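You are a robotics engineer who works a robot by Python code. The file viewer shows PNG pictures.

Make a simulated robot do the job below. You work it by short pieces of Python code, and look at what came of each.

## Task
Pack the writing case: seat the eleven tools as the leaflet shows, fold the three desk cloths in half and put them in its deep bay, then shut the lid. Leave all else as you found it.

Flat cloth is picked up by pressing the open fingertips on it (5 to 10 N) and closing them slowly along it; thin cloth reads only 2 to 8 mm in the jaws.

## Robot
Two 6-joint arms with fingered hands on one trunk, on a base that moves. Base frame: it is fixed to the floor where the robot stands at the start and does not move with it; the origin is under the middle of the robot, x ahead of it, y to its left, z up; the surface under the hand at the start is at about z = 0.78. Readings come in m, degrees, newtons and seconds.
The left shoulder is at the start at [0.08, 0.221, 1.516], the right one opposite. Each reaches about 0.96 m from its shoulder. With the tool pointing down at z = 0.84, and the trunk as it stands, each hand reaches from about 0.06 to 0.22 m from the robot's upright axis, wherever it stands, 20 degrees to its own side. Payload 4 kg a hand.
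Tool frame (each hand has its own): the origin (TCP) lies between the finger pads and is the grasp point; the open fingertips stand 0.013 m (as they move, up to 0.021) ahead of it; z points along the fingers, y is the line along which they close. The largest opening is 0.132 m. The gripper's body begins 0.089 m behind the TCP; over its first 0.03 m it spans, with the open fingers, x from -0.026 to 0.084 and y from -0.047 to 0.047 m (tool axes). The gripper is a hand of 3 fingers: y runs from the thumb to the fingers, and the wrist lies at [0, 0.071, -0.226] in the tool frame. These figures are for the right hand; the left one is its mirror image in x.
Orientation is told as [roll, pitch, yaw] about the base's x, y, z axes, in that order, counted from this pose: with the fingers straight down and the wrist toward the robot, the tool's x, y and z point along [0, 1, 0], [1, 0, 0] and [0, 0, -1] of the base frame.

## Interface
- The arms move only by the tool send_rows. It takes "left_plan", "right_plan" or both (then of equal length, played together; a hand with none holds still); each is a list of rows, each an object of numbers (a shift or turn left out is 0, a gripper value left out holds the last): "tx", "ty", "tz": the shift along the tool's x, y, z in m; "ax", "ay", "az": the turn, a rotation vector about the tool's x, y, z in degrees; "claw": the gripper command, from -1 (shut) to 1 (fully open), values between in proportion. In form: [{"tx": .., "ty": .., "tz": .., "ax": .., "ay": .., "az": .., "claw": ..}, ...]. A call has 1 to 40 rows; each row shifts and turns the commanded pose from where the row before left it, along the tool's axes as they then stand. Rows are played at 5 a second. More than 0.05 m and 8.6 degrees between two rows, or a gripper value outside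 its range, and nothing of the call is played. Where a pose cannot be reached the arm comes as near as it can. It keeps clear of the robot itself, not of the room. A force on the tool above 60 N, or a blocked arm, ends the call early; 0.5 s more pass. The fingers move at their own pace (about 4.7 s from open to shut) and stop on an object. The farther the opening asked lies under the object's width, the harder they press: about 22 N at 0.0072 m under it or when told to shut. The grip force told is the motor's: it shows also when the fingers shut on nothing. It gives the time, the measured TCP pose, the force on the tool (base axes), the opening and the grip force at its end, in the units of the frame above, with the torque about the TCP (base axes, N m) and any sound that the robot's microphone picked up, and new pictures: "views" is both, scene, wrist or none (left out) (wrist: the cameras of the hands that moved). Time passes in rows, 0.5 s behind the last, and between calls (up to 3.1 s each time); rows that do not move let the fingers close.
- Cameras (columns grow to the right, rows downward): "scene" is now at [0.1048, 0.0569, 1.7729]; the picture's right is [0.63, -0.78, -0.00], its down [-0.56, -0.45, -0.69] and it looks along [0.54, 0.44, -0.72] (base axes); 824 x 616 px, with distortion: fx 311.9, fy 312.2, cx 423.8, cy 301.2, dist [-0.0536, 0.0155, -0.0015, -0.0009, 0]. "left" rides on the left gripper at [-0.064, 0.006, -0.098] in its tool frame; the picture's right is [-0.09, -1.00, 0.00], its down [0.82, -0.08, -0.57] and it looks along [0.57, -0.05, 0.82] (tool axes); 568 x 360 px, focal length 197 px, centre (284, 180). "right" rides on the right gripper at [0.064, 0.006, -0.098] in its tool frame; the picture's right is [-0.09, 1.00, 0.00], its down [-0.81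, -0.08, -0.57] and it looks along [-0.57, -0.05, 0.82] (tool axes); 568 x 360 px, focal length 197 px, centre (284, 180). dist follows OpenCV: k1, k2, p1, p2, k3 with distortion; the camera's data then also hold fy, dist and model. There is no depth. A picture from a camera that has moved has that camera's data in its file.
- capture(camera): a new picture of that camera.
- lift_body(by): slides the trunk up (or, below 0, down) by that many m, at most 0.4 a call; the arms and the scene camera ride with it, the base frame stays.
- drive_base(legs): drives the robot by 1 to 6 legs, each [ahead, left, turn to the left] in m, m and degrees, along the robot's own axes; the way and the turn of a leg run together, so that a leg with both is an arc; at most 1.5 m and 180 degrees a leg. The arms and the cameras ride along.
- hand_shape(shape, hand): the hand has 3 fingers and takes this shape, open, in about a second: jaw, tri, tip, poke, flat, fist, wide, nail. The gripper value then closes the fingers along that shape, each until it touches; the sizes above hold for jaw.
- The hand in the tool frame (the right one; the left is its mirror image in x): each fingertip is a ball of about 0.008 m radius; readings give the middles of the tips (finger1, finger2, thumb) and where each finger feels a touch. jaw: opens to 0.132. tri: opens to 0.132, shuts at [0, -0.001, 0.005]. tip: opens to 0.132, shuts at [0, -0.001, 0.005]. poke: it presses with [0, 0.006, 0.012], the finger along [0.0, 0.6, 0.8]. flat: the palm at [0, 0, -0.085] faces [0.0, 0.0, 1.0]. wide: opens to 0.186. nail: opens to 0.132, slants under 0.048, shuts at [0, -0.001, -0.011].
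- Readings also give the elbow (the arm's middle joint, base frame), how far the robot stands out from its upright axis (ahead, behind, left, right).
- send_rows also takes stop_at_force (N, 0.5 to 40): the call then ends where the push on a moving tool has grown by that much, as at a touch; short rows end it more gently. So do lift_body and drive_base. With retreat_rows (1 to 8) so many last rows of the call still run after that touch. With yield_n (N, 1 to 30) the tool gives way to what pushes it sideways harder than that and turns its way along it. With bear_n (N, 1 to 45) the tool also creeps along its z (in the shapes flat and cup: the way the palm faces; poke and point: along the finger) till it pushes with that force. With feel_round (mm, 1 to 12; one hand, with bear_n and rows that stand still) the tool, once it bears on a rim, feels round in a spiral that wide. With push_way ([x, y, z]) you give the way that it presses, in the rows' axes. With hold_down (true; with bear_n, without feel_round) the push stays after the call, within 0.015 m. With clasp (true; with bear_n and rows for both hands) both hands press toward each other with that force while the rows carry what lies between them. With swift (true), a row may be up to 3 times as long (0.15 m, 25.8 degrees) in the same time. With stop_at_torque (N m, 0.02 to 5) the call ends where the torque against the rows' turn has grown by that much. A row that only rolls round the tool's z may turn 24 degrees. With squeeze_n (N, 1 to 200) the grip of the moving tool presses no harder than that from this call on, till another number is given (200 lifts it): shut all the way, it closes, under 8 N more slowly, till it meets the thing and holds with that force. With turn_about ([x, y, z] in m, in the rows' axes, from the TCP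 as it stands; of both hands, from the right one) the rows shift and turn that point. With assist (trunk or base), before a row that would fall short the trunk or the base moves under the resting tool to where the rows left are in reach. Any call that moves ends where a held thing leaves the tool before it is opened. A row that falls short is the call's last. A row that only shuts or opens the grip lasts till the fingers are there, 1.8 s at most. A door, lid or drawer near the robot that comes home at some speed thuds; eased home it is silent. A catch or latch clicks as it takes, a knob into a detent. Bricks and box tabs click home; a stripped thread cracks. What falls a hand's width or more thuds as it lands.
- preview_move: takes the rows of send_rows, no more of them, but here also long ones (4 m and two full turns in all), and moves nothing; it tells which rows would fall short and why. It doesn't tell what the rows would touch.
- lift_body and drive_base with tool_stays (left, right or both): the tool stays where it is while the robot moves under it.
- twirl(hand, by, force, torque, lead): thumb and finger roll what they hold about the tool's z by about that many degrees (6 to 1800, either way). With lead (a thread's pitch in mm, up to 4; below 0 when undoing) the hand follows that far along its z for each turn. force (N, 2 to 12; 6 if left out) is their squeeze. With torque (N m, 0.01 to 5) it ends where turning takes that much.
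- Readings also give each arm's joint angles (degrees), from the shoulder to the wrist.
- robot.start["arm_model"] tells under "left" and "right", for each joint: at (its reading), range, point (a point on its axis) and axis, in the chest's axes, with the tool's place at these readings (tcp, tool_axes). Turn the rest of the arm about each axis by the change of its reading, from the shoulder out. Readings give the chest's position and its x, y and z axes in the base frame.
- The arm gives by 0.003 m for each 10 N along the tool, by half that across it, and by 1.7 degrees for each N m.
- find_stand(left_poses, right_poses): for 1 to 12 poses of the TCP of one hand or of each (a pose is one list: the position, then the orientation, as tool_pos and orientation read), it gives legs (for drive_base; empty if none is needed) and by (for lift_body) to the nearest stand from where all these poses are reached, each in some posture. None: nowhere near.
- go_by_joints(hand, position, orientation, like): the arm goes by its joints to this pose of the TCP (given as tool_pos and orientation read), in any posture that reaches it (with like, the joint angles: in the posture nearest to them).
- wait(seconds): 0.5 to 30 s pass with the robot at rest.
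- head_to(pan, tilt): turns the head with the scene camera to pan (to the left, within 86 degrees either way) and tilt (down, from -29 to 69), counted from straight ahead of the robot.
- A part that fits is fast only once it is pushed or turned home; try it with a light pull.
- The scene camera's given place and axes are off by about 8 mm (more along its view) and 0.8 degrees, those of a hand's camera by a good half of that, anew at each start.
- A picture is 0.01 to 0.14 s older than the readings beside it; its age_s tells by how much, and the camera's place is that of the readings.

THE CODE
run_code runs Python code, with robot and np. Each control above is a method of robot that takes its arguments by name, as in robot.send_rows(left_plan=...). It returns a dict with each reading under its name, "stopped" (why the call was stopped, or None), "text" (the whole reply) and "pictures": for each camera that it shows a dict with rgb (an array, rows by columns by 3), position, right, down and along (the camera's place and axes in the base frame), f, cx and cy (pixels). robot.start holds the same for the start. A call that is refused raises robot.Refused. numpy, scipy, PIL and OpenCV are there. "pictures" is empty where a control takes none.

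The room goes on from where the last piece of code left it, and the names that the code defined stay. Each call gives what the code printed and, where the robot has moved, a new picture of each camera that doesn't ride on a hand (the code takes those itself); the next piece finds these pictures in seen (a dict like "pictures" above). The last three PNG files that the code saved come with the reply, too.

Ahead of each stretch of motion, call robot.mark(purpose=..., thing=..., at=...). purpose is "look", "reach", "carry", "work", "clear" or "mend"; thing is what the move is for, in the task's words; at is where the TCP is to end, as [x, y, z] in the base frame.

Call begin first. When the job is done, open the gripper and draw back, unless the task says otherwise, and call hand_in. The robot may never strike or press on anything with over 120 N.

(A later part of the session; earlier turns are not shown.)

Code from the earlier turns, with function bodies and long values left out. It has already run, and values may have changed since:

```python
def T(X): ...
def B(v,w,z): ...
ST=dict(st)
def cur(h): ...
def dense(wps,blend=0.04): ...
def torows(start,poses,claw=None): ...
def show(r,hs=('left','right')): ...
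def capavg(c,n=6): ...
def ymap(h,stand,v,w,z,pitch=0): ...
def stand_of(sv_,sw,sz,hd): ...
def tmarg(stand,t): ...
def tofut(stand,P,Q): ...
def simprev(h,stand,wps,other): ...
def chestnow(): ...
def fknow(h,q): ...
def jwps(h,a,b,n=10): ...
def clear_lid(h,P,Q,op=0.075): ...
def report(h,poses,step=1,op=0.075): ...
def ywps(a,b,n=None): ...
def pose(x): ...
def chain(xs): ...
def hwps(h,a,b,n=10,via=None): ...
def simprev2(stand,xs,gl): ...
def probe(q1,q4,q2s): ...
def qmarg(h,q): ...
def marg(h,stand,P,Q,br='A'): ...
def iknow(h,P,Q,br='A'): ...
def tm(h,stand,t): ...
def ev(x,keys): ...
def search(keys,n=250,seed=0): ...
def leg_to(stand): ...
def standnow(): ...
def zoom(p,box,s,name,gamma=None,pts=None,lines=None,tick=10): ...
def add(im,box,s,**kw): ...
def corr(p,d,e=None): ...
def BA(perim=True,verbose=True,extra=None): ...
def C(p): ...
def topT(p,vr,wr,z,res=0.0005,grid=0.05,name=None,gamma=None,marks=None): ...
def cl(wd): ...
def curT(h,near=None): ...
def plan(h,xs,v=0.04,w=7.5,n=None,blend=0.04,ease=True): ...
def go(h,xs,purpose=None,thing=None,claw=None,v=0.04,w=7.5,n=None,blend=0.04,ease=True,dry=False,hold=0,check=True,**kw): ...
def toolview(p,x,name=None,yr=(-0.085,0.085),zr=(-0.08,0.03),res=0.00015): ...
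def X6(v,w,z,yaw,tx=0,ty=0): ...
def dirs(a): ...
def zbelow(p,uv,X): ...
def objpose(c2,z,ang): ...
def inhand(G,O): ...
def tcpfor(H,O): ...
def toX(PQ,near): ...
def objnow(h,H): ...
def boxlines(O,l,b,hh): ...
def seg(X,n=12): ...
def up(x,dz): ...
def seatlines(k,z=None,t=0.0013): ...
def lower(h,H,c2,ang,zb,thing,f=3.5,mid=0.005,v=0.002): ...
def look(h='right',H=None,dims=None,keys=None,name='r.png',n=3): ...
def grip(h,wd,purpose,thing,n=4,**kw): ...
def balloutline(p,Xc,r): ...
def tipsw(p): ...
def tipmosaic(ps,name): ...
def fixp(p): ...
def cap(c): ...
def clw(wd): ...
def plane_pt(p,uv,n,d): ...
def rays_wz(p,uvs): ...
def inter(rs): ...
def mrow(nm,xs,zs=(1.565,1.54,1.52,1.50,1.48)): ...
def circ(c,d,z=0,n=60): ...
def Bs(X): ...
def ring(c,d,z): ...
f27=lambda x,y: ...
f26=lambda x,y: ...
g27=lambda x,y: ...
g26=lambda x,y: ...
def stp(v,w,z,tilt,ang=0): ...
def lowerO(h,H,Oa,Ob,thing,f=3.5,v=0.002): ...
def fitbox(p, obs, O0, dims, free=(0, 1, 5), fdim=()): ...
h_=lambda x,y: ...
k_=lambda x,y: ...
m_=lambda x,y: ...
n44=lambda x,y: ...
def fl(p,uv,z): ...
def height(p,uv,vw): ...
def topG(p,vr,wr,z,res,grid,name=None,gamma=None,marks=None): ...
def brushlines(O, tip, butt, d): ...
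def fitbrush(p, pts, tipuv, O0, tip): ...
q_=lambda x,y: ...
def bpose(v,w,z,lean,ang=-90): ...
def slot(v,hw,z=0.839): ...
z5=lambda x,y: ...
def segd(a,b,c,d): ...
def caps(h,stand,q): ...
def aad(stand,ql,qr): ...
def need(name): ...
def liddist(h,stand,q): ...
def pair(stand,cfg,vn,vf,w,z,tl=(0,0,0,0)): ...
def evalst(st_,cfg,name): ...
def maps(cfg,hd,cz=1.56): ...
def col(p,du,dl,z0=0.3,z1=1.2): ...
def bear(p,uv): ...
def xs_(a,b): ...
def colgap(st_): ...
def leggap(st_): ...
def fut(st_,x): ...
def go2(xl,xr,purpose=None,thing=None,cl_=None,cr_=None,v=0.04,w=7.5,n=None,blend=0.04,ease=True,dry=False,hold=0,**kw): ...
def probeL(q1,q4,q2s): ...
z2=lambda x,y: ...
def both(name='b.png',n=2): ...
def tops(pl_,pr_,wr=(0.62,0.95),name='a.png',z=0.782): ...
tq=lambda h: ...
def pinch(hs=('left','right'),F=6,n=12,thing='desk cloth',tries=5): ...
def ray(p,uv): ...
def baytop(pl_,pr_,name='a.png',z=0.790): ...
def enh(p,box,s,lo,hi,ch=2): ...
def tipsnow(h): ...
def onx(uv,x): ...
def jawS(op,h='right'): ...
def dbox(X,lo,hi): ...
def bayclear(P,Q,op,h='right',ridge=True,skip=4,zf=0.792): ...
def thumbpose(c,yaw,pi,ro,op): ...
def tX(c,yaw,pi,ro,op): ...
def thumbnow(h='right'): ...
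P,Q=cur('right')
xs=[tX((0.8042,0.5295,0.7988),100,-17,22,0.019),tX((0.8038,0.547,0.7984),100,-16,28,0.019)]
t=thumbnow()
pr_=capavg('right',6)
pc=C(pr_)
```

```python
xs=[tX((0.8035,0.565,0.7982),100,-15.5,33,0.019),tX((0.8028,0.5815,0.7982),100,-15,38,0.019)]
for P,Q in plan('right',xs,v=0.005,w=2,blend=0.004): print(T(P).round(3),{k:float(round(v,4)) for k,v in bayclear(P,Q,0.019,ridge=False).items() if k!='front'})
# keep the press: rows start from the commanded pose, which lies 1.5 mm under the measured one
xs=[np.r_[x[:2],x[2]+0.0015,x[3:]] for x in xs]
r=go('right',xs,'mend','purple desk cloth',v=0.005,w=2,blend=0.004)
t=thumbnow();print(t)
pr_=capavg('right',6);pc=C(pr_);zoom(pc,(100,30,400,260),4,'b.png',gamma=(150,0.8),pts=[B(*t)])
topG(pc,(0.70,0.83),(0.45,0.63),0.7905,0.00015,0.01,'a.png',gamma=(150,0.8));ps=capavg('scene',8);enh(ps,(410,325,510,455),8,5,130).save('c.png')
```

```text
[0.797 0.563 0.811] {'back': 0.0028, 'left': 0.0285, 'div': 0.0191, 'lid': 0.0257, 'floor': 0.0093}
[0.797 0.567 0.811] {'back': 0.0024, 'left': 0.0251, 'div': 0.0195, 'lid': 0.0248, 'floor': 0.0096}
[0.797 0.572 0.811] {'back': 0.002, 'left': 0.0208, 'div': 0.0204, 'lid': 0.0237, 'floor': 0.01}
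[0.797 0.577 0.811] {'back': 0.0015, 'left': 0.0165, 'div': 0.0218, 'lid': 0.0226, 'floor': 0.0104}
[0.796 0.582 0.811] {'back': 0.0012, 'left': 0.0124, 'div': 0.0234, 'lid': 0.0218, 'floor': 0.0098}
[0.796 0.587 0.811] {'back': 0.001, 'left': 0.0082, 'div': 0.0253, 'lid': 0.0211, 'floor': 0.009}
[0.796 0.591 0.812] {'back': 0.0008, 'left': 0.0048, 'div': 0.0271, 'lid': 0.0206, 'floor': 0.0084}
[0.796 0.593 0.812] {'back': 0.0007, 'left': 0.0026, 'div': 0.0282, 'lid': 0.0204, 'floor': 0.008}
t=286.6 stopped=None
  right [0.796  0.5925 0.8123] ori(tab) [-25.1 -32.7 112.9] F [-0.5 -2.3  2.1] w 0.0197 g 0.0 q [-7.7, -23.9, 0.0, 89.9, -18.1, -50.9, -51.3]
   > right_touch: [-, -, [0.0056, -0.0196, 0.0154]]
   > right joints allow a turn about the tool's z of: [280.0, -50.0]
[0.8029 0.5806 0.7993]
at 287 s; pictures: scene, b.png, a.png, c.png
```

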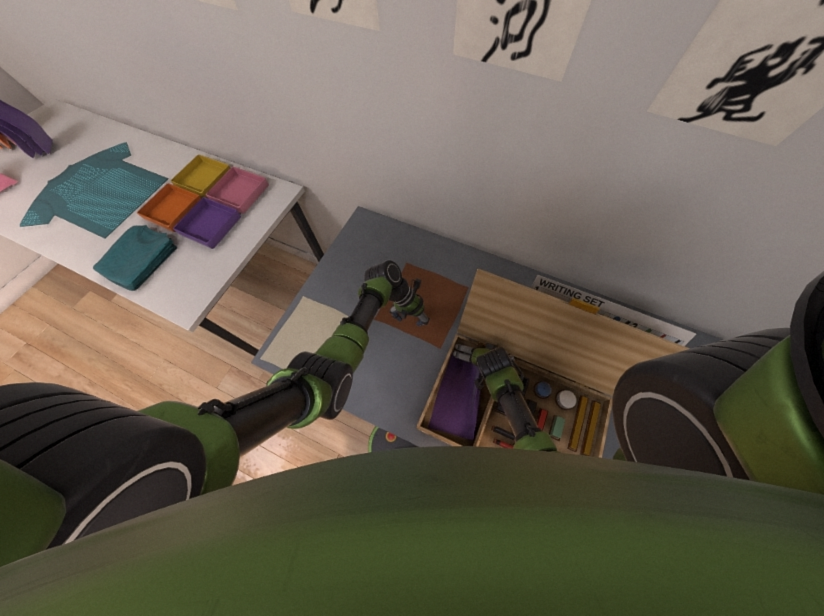

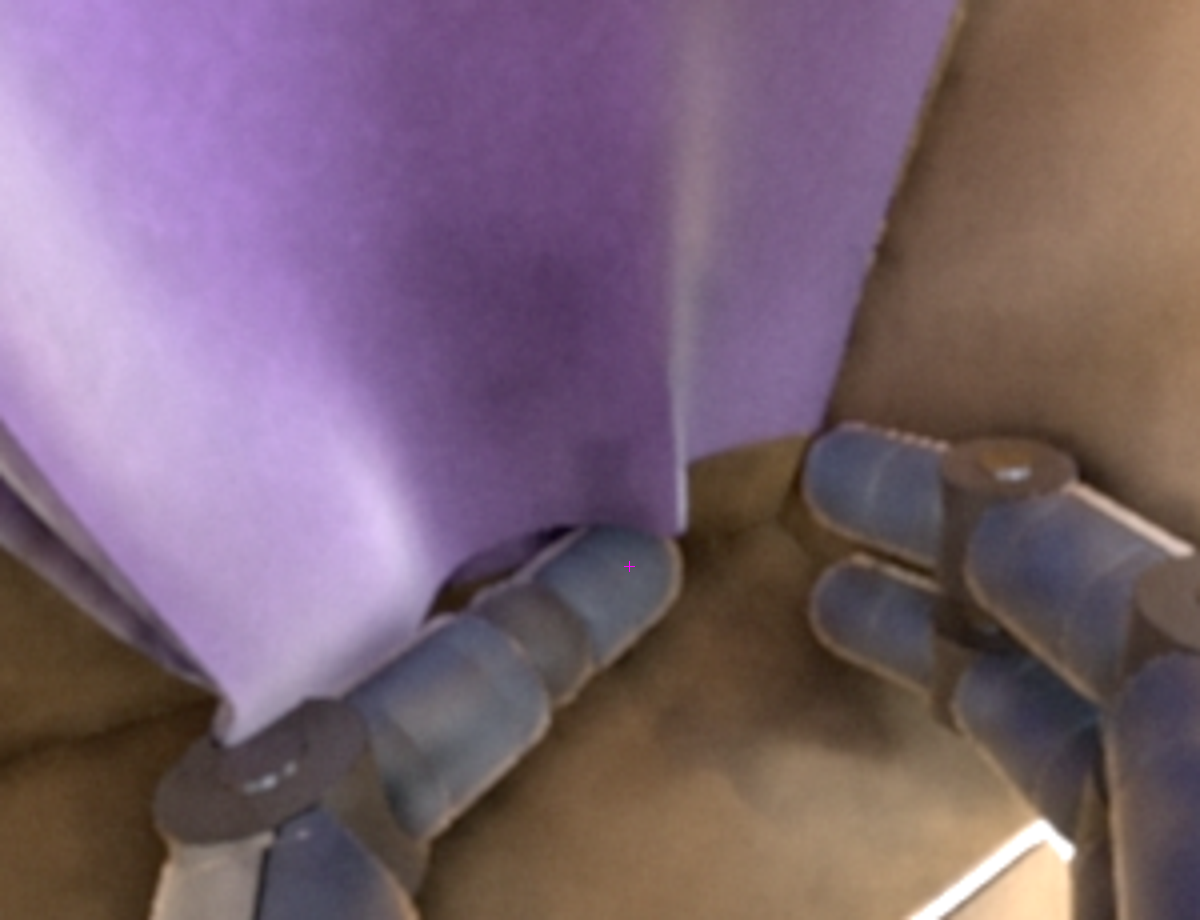

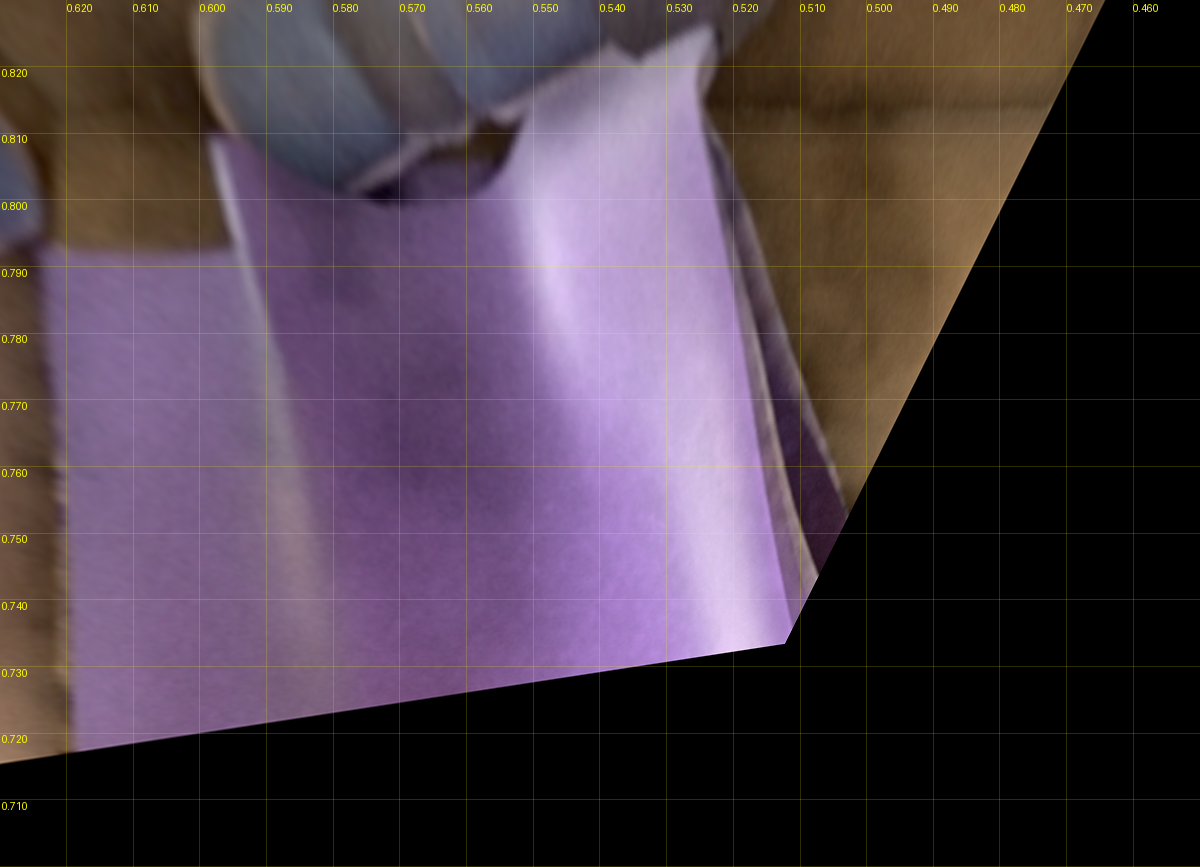

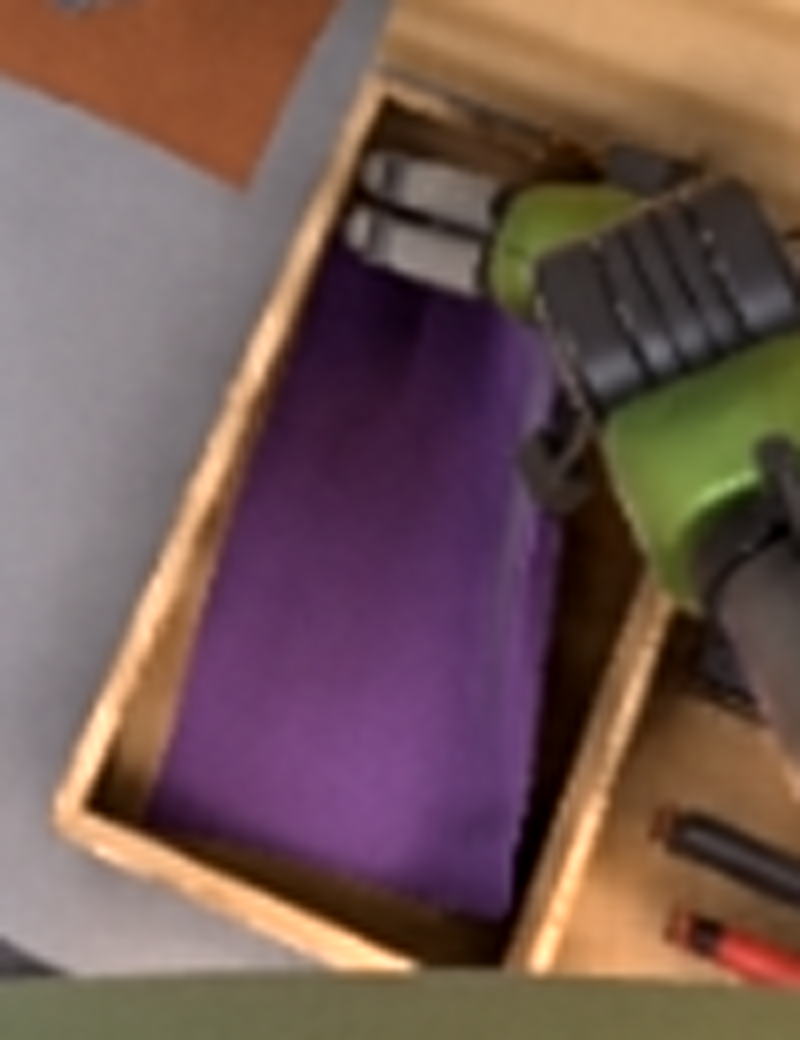

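```python
prA=pc
xs=[tX((0.801,0.580,0.822),100,-15,36,0.019),(0.778,0.55,0.85,94,-8,15),(0.772,0.532,0.85,90,-4,5)]
for P,Q in plan('right',xs,v=0.015,w=6,blend=0.015): print(T(P).round(3),{k:float(round(v,4)) for k,v in bayclear(P,Q,0.03,ridge=False).items() if k!='front'},round(marg('right',standnow(),P,Q)[0]))
r=go('right',xs,'mend','purple desk cloth',v=0.015,w=6,blend=0.015,claw=lambda i,n:cl(0.02 if i<3 else 0.03))
pr_=capavg('right',8);pc=C(pr_);zoom(pc,(100,0,430,260),3.5,'b.png',gamma=(150,0.8))
topG(pc,(0.66,0.83),(0.45,0.63),0.7905,0.00018,0.01,'a.png',gamma=(150,0.8))
```

```text
[0.796 0.592 0.819] {'back': 0.0004, 'left': -0.0011, 'div': 0.0315, 'lid': 0.0215, 'floor': 0.0136} 41
[0.794 0.592 0.831] {'back': 0.0019, 'left': -0.0011, 'div': 0.04, 'lid': 0.0261, 'floor': 0.026} 40
[0.791 0.584 0.838] {'back': 0.0072, 'left': 0.0052, 'div': 0.0421, 'lid': 0.0318, 'floor': 0.0364} 40
[0.787 0.574 0.842] {'back': 0.0132, 'left': 0.0137, 'div': 0.0346, 'lid': 0.0345, 'floor': 0.0435} 41
[0.783 0.563 0.845] {'back': 0.0159, 'left': 0.022, 'div': 0.0302, 'lid': 0.0381, 'floor': 0.046} 36
[0.779 0.553 0.849] {'back': 0.0187, 'left': 0.0302, 'div': 0.0294, 'lid': 0.0399, 'floor': 0.0484} 28
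[0.776 0.543 0.85 ] {'back': 0.0208, 'left': 0.0372, 'div': 0.0283, 'lid': 0.0409, 'floor': 0.048} 21
[0.773 0.536 0.85 ] {'back': 0.0221, 'left': 0.042, 'div': 0.0262, 'lid': 0.0417, 'floor': 0.0468} 16
[0.772 0.532 0.85 ] {'back': 0.0226, 'left': 0.0443, 'div': 0.0243, 'lid': 0.0419, 'floor': 0.0462} 13
t=288.7 stopped=None
  right [0.7719 0.533  0.8504] ori(tab) [-4.2 -5.5 90.3] F [ 0.3 -0.2 -0.1] w 0.029 g 0.1 q [-17.4, -17.8, 0.0, 96.5, -26.2, -101.6, -42.0]
   > right joints allow a turn about the tool's z of: [220.0, -110.0]
at 289 s; pictures: scene, b.png, a.png
```

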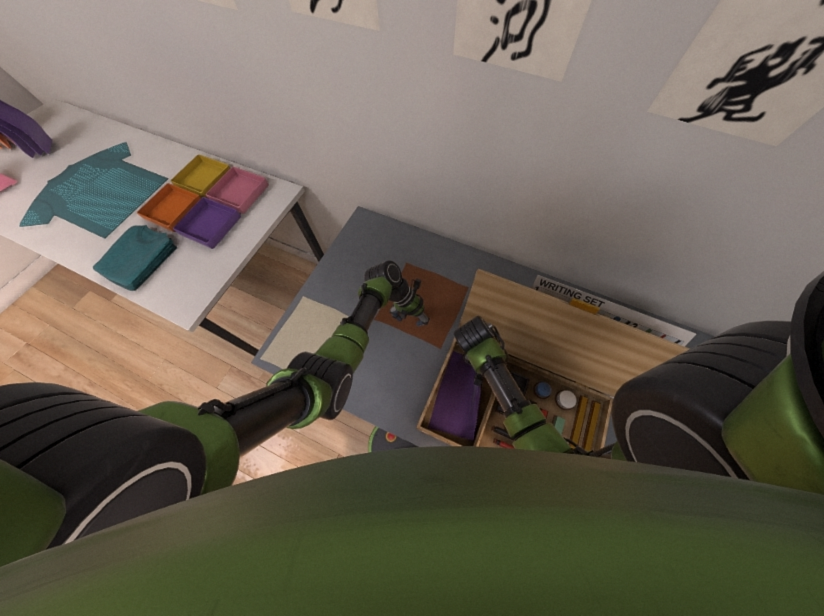

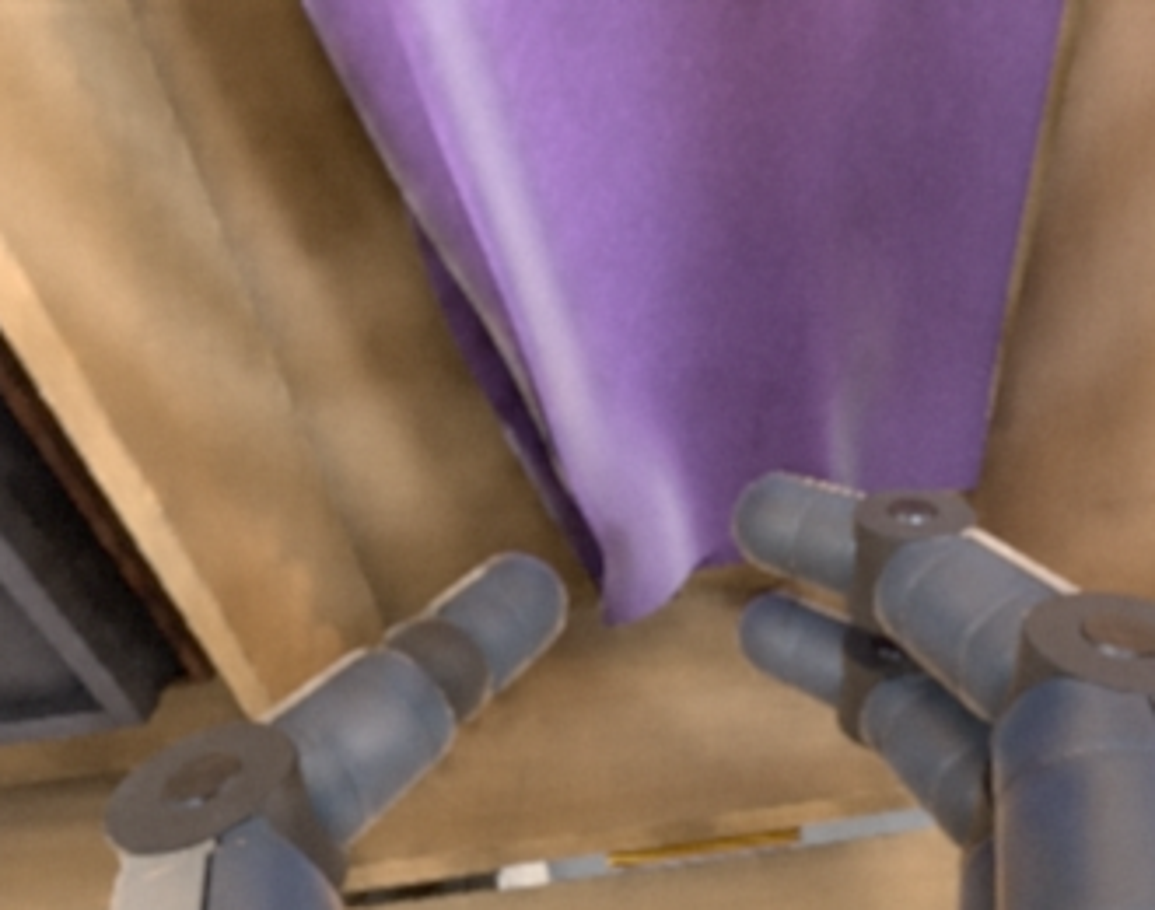

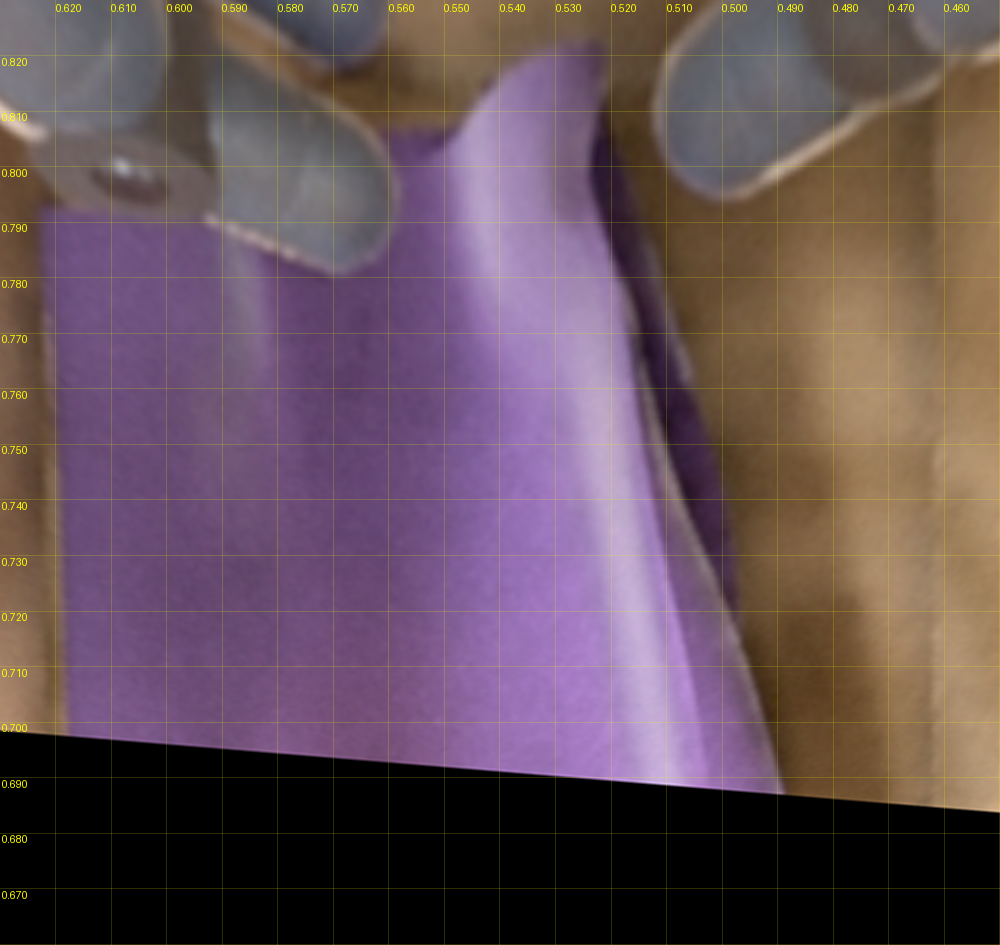

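```python
xs=[(0.780,0.531,0.825,90,-5,0),(0.781,0.531,0.8115,90,-5,-2)]
for P,Q in plan('right',xs,v=0.012,w=6,blend=0.005): print(T(P).round(3),{k:float(round(v,4)) for k,v in bayclear(P,Q,0.03,ridge=False).items() if k!='front'},round(marg('right',standnow(),P,Q)[0]))
r=go('right',xs,'mend','purple desk cloth',v=0.012,w=6,blend=0.005)
pr_=capavg('right',6);pc=C(pr_);zoom(pc,(150,60,420,240),4,'a.png',gamma=(150,0.8))
r=grip('right',0,'mend','purple desk cloth',2,squeeze_n=10)
pr_=capavg('right',6);pc=C(pr_);zoom(pc,(150,60,420,240),4,'b.png',gamma=(150,0.8))
```

```text
[0.774 0.533 0.846] {'back': 0.0209, 'left': 0.0418, 'div': 0.0228, 'lid': 0.0404, 'floor': 0.0414} 14
[0.776 0.532 0.837] {'back': 0.0181, 'left': 0.0377, 'div': 0.0189, 'lid': 0.0377, 'floor': 0.0318} 13
[0.78  0.531 0.826] {'back': 0.0147, 'left': 0.0328, 'div': 0.0144, 'lid': 0.0345, 'floor': 0.0199} 13
[0.781 0.531 0.817] {'back': 0.0137, 'left': 0.0309, 'div': 0.0112, 'lid': 0.0347, 'floor': 0.0101} 13
[0.781 0.531 0.812] {'back': 0.0132, 'left': 0.0303, 'div': 0.0094, 'lid': 0.0341, 'floor': 0.0047} 13
t=290.3 stopped=None
  right [0.7802 0.5306 0.8109] ori(tab) [-4.9  2.3 89.8] F [ 0.5 -1.1 -0.5] w 0.029 g 0.2 q [-20.6, -11.4, 0.0, 82.5, -29.6, -102.1, -36.4]
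   > right joints allow a turn about the tool's z of: [220.0, -120.0]
t=292.2 stopped=None
  right [0.7801 0.5302 0.8109] ori(tab) [-4.9  2.3 89.7] F [ 0.3 -0.9 -0.4] w 0.0 g 10.1 q [-20.6, -11.4, 0.0, 82.5, -29.6, -102.0, -36.4]
   > left_mean force: [0.1, -0.49, 0.1]
   > right_mean force: [0.81, -0.78, -0.26]
   > right joints allow a turn about the tool's z of: [220.0, -120.0]
[[0.0121, 0.006, 0.0065], [-0.0118, 0.0041, 0.0062], [0.0002, -0.0084, 0.0049]]
at 293 s; pictures: scene, a.png, b.png
```

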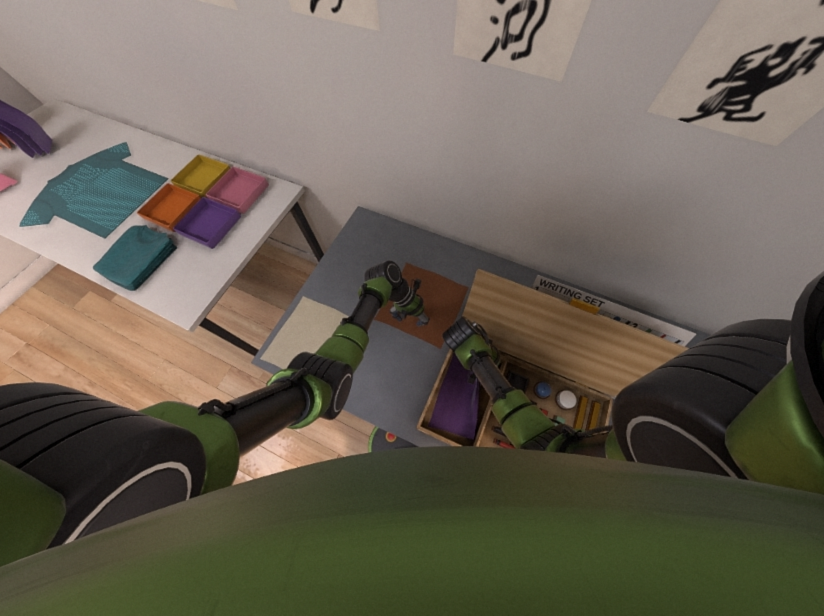

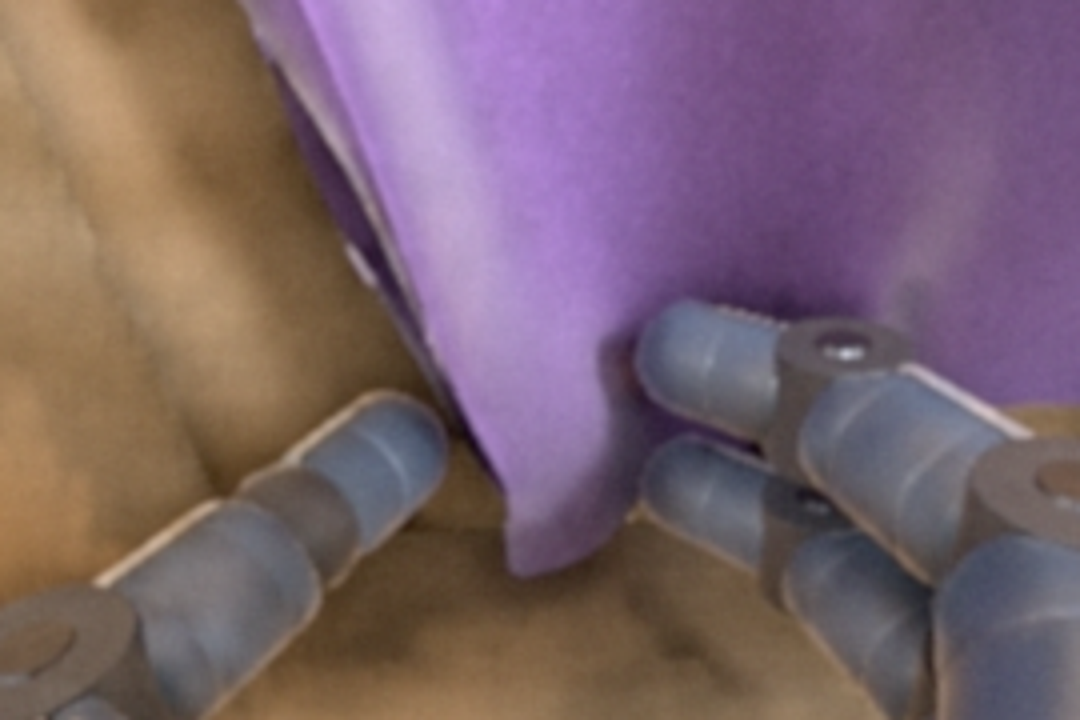

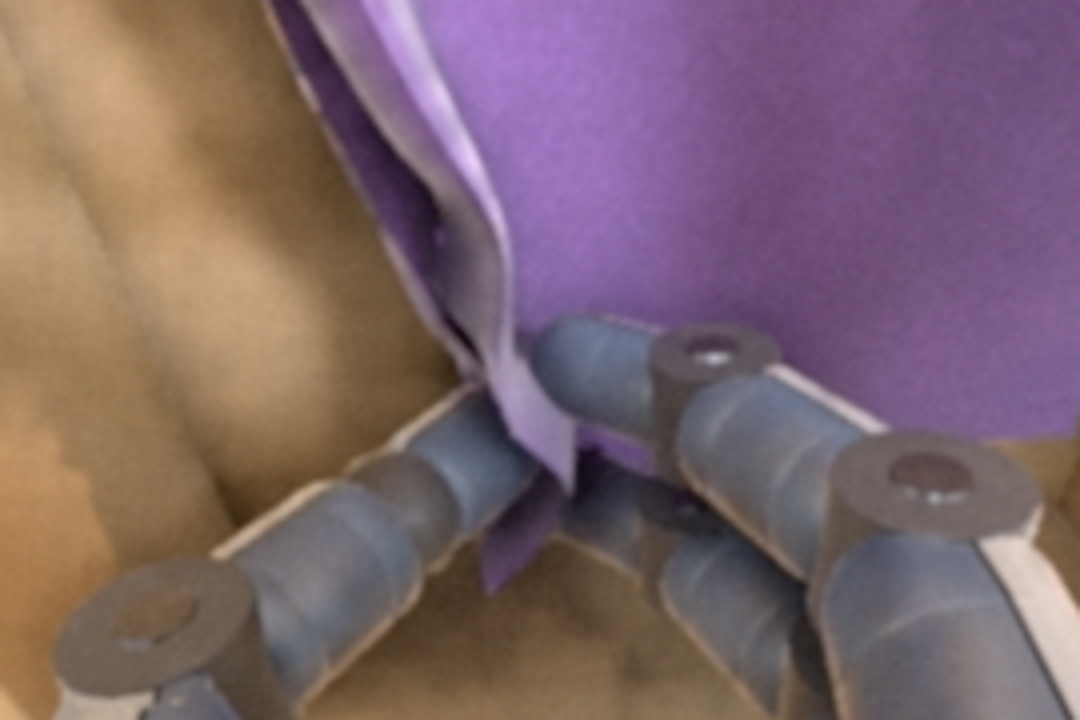

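```python
xs=[(0.776,0.534,0.84,90,-5,4),(0.757,0.552,0.88,90,-5,12)]
r=go('right',xs,'mend','purple desk cloth',v=0.012,w=6,blend=0.015,claw=-1.)
pr_=capavg('right',6);pc=C(pr_);zoom(pc,(100,0,470,260),3,'b.png',gamma=(150,0.8))
ps=capavg('scene',8);enh(ps,(410,325,510,455),8,5,130).save('c.png')
topG(pc,(0.66,0.83),(0.45,0.63),0.7905,0.00018,0.01,'a.png',gamma=(150,0.8))
```

```text
t=294.5 stopped=None
  right [0.7575 0.5523 0.8797] ori(tab) [ -5.1 -12.   91.1] F [-0.2 -0.6 -0.5] w 0.0 g 10.1 q [-19.4, -21.8, 0.0, 105.0, -22.1, -101.1, -41.0]
   > right joints allow a turn about the tool's z of: [150.0, -110.0]
at 296 s; pictures: scene, b.png, c.png, a.png
```

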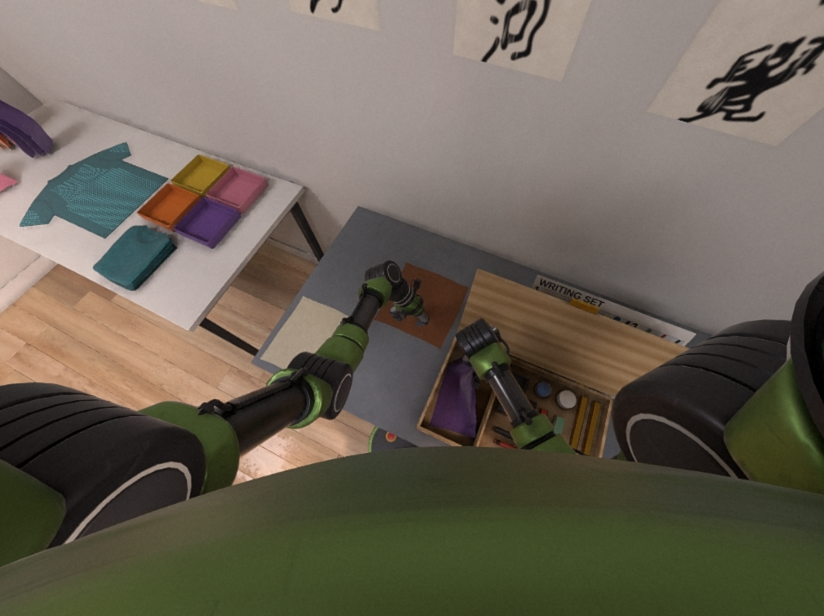

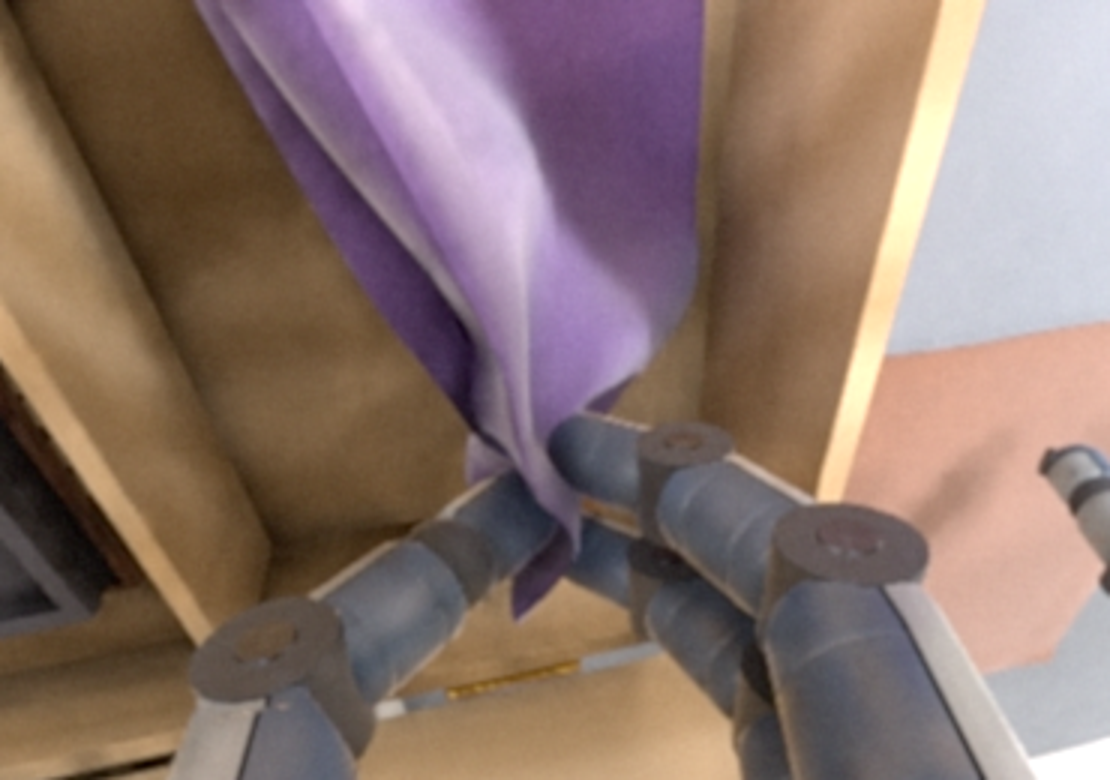

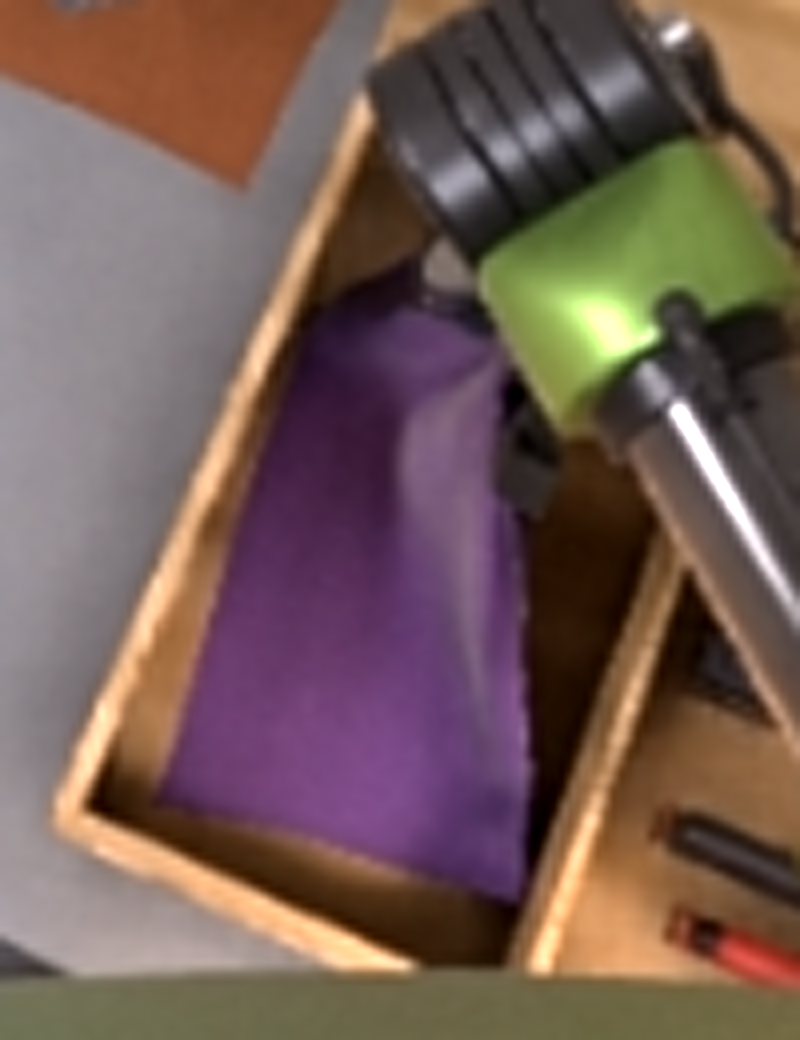

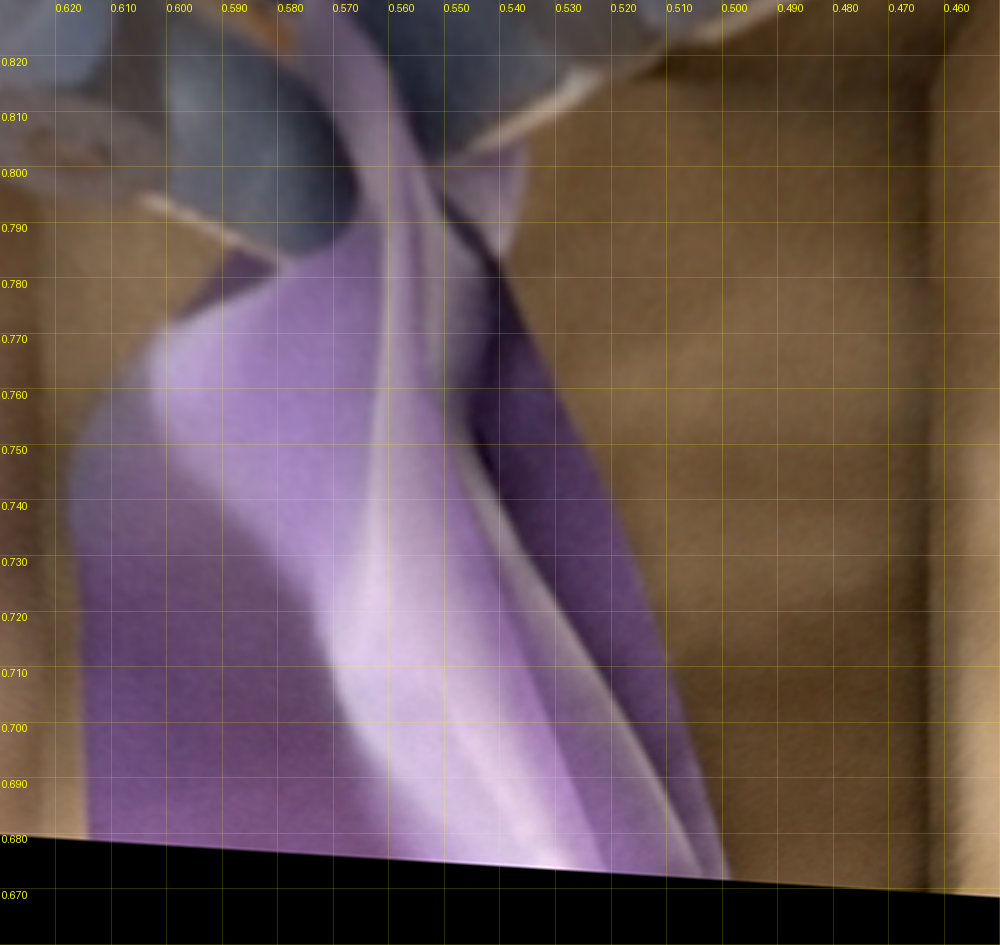

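```python
xs=[(0.772,0.530,0.858,90,-7,3),(0.783,0.512,0.828,90,-8,-6),(0.784,0.507,0.8125,90,-8,-10)]
for P,Q in plan('right',xs,v=0.01,w=5,blend=0.012): print(T(P).round(3),{k:float(round(v,4)) for k,v in bayclear(P,Q,0.002,ridge=False).items() if k!='front'},round(marg('right',standnow(),P,Q)[0]))
r=go('right',xs,'mend','purple desk cloth',v=0.01,w=5,blend=0.012,claw=-1.)
pr_=capavg('right',6);pc=C(pr_);zoom(pc,(150,0,520,260),3,'b.png',gamma=(150,0.8))
ps=capavg('scene',8);enh(ps,(410,325,510,455),8,5,130).save('c.png')
topG(pc,(0.66,0.83),(0.45,0.63),0.7905,0.00018,0.01,'a.png',gamma=(150,0.8))
```

```text
[0.759 0.55  0.877] {'back': 0.0375, 'left': 0.0524, 'div': 0.0588, 'lid': 0.0555, 'floor': 0.0728} 14
[0.762 0.545 0.872] {'back': 0.0334, 'left': 0.0537, 'div': 0.0537, 'lid': 0.0523, 'floor': 0.0678} 13
[0.766 0.539 0.867] {'back': 0.0289, 'left': 0.0551, 'div': 0.0474, 'lid': 0.0484, 'floor': 0.0614} 13
[0.77  0.533 0.861] {'back': 0.025, 'left': 0.0557, 'div': 0.041, 'lid': 0.0445, 'floor': 0.0551} 12
[0.773 0.528 0.854] {'back': 0.0216, 'left': 0.0544, 'div': 0.0344, 'lid': 0.0413, 'floor': 0.048} 11
[0.776 0.523 0.847] {'back': 0.0188, 'left': 0.0523, 'div': 0.0276, 'lid': 0.0389, 'floor': 0.0401} 11
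[0.779 0.519 0.839] {'back': 0.016, 'left': 0.0515, 'div': 0.0208, 'lid': 0.0366, 'floor': 0.0322} 10
[0.782 0.514 0.832] {'back': 0.0131, 'left': 0.0522, 'div': 0.0142, 'lid': 0.0344, 'floor': 0.0243} 10
[0.783 0.51  0.823] {'back': 0.0115, 'left': 0.0534, 'div': 0.0082, 'lid': 0.0334, 'floor': 0.0157} 10
[0.784 0.508 0.816] {'back': 0.011, 'left': 0.0544, 'div': 0.0048, 'lid': 0.0339, 'floor': 0.0085} 9
[0.784 0.507 0.812] {'back': 0.0107, 'left': 0.055, 'div': 0.0026, 'lid': 0.0339, 'floor': 0.0044} 9
t=298.5 stopped=None
  right [0.7838 0.5073 0.8127] ori(tab) [-8.1  9.7 88.6] F [ 0.3 -0.8  0. ] w 0.0 g 10.1 q [-22.3, -10.6, 0.0, 79.7, -34.6, -106.0, -33.1]
   > right joints allow a turn about the tool's z of: [210.0, -120.0]
at 299 s; pictures: scene, b.png, c.png, a.png
```

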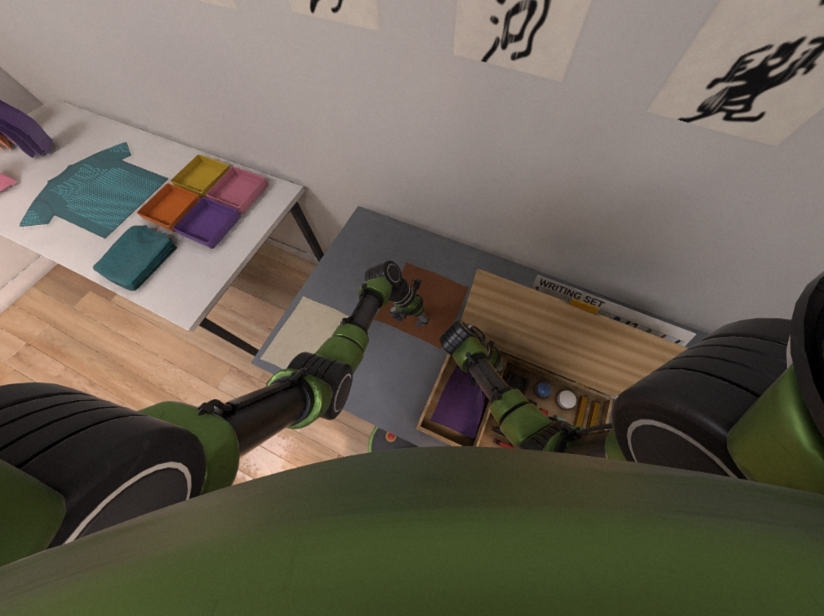

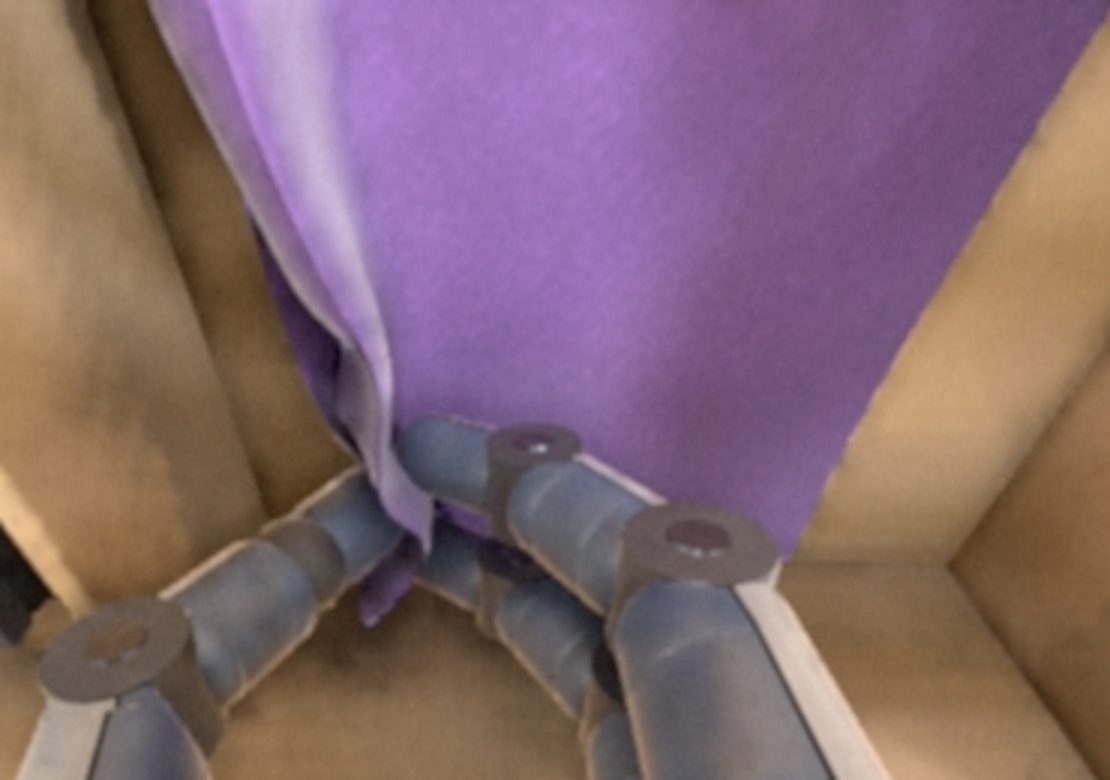

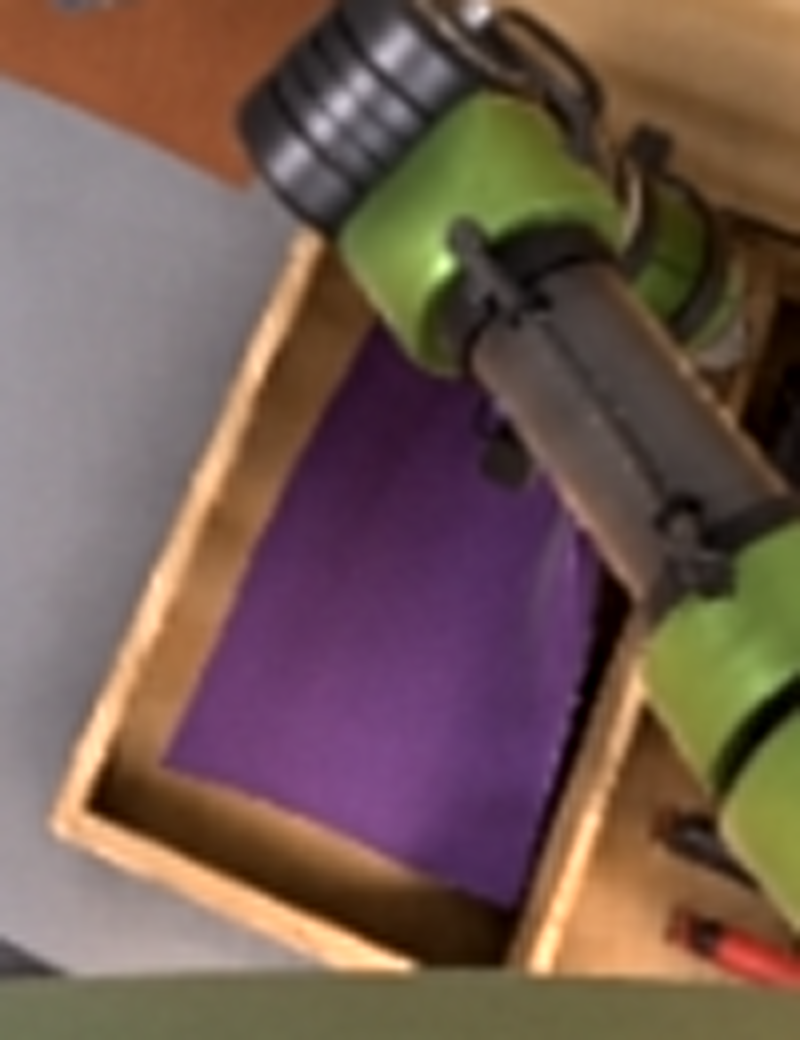

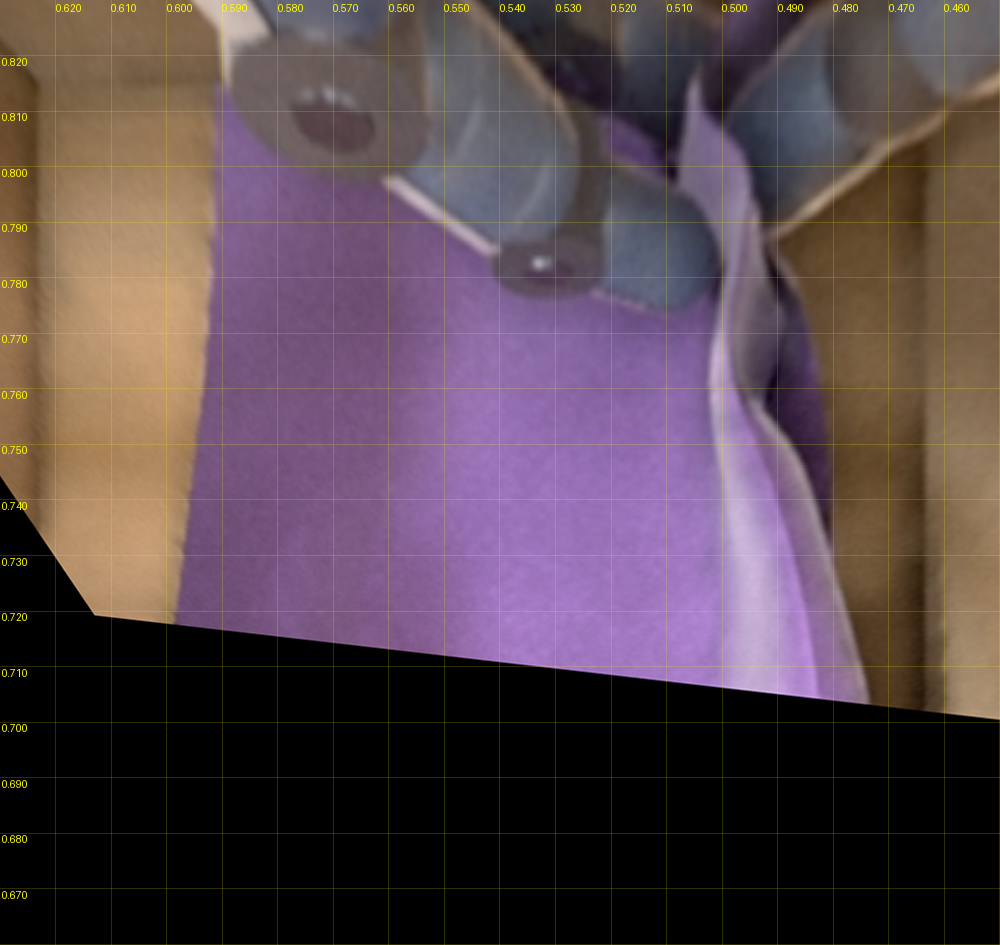

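```python
r=grip('right',0.018,'clear','purple desk cloth',1,squeeze_n=200)
xs=[(0.783,0.511,0.84,90,-8,-6),(0.778,0.53,0.895,90,-8,14)]
r=go('right',xs,'clear','purple desk cloth',v=0.02,w=7,blend=0.015)
pr_=capavg('right',10);pc=C(pr_);enh(pr_,(150,0,400,200),4.5,10,130).save('b.png')
ps=capavg('scene',8);enh(ps,(410,325,510,455),8,5,130).save('c.png')
topG(pc,(0.66,0.83),(0.45,0.63),0.7905,0.00018,0.01,'a.png',gamma=(150,0.8))
```

```text
t=299.8 stopped=None
  right [0.7839 0.5077 0.8129] ori(tab) [-8.2  9.7 88.5] F [ 0.3  0.5 -0.4] w 0.0186 g 0.1 q [-22.3, -10.6, 0.0, 79.7, -34.6, -106.1, -33.1]
   > left_mean force: [0.13, -0.48, 0.2]
   > right_mean force: [0.39, -0.19, -0.12]
   > right_touch: [-, -, [0.0006, -0.0489, -0.0267]]
   > right joints allow a turn about the tool's z of: [210.0, -120.0]
[[0.0119, 0.0171, 0.0052], [-0.012, 0.0168, 0.005], [-0.0015, -0.0184, 0.0031]]
t=301.6 stopped=None
  right [0.7785 0.5302 0.8951] ori(tab) [ -8.1 -13.6  92. ] F [-0.7 -0.8 -0.5] w 0.0191 g 0.0 q [-12.6, -24.3, 0.0, 109.2, -24.6, -97.0, -46.8]
   > right joints allow a turn about the tool's z of: [140.0, -100.0]
at 302 s; pictures: scene, b.png, c.png, a.png
```

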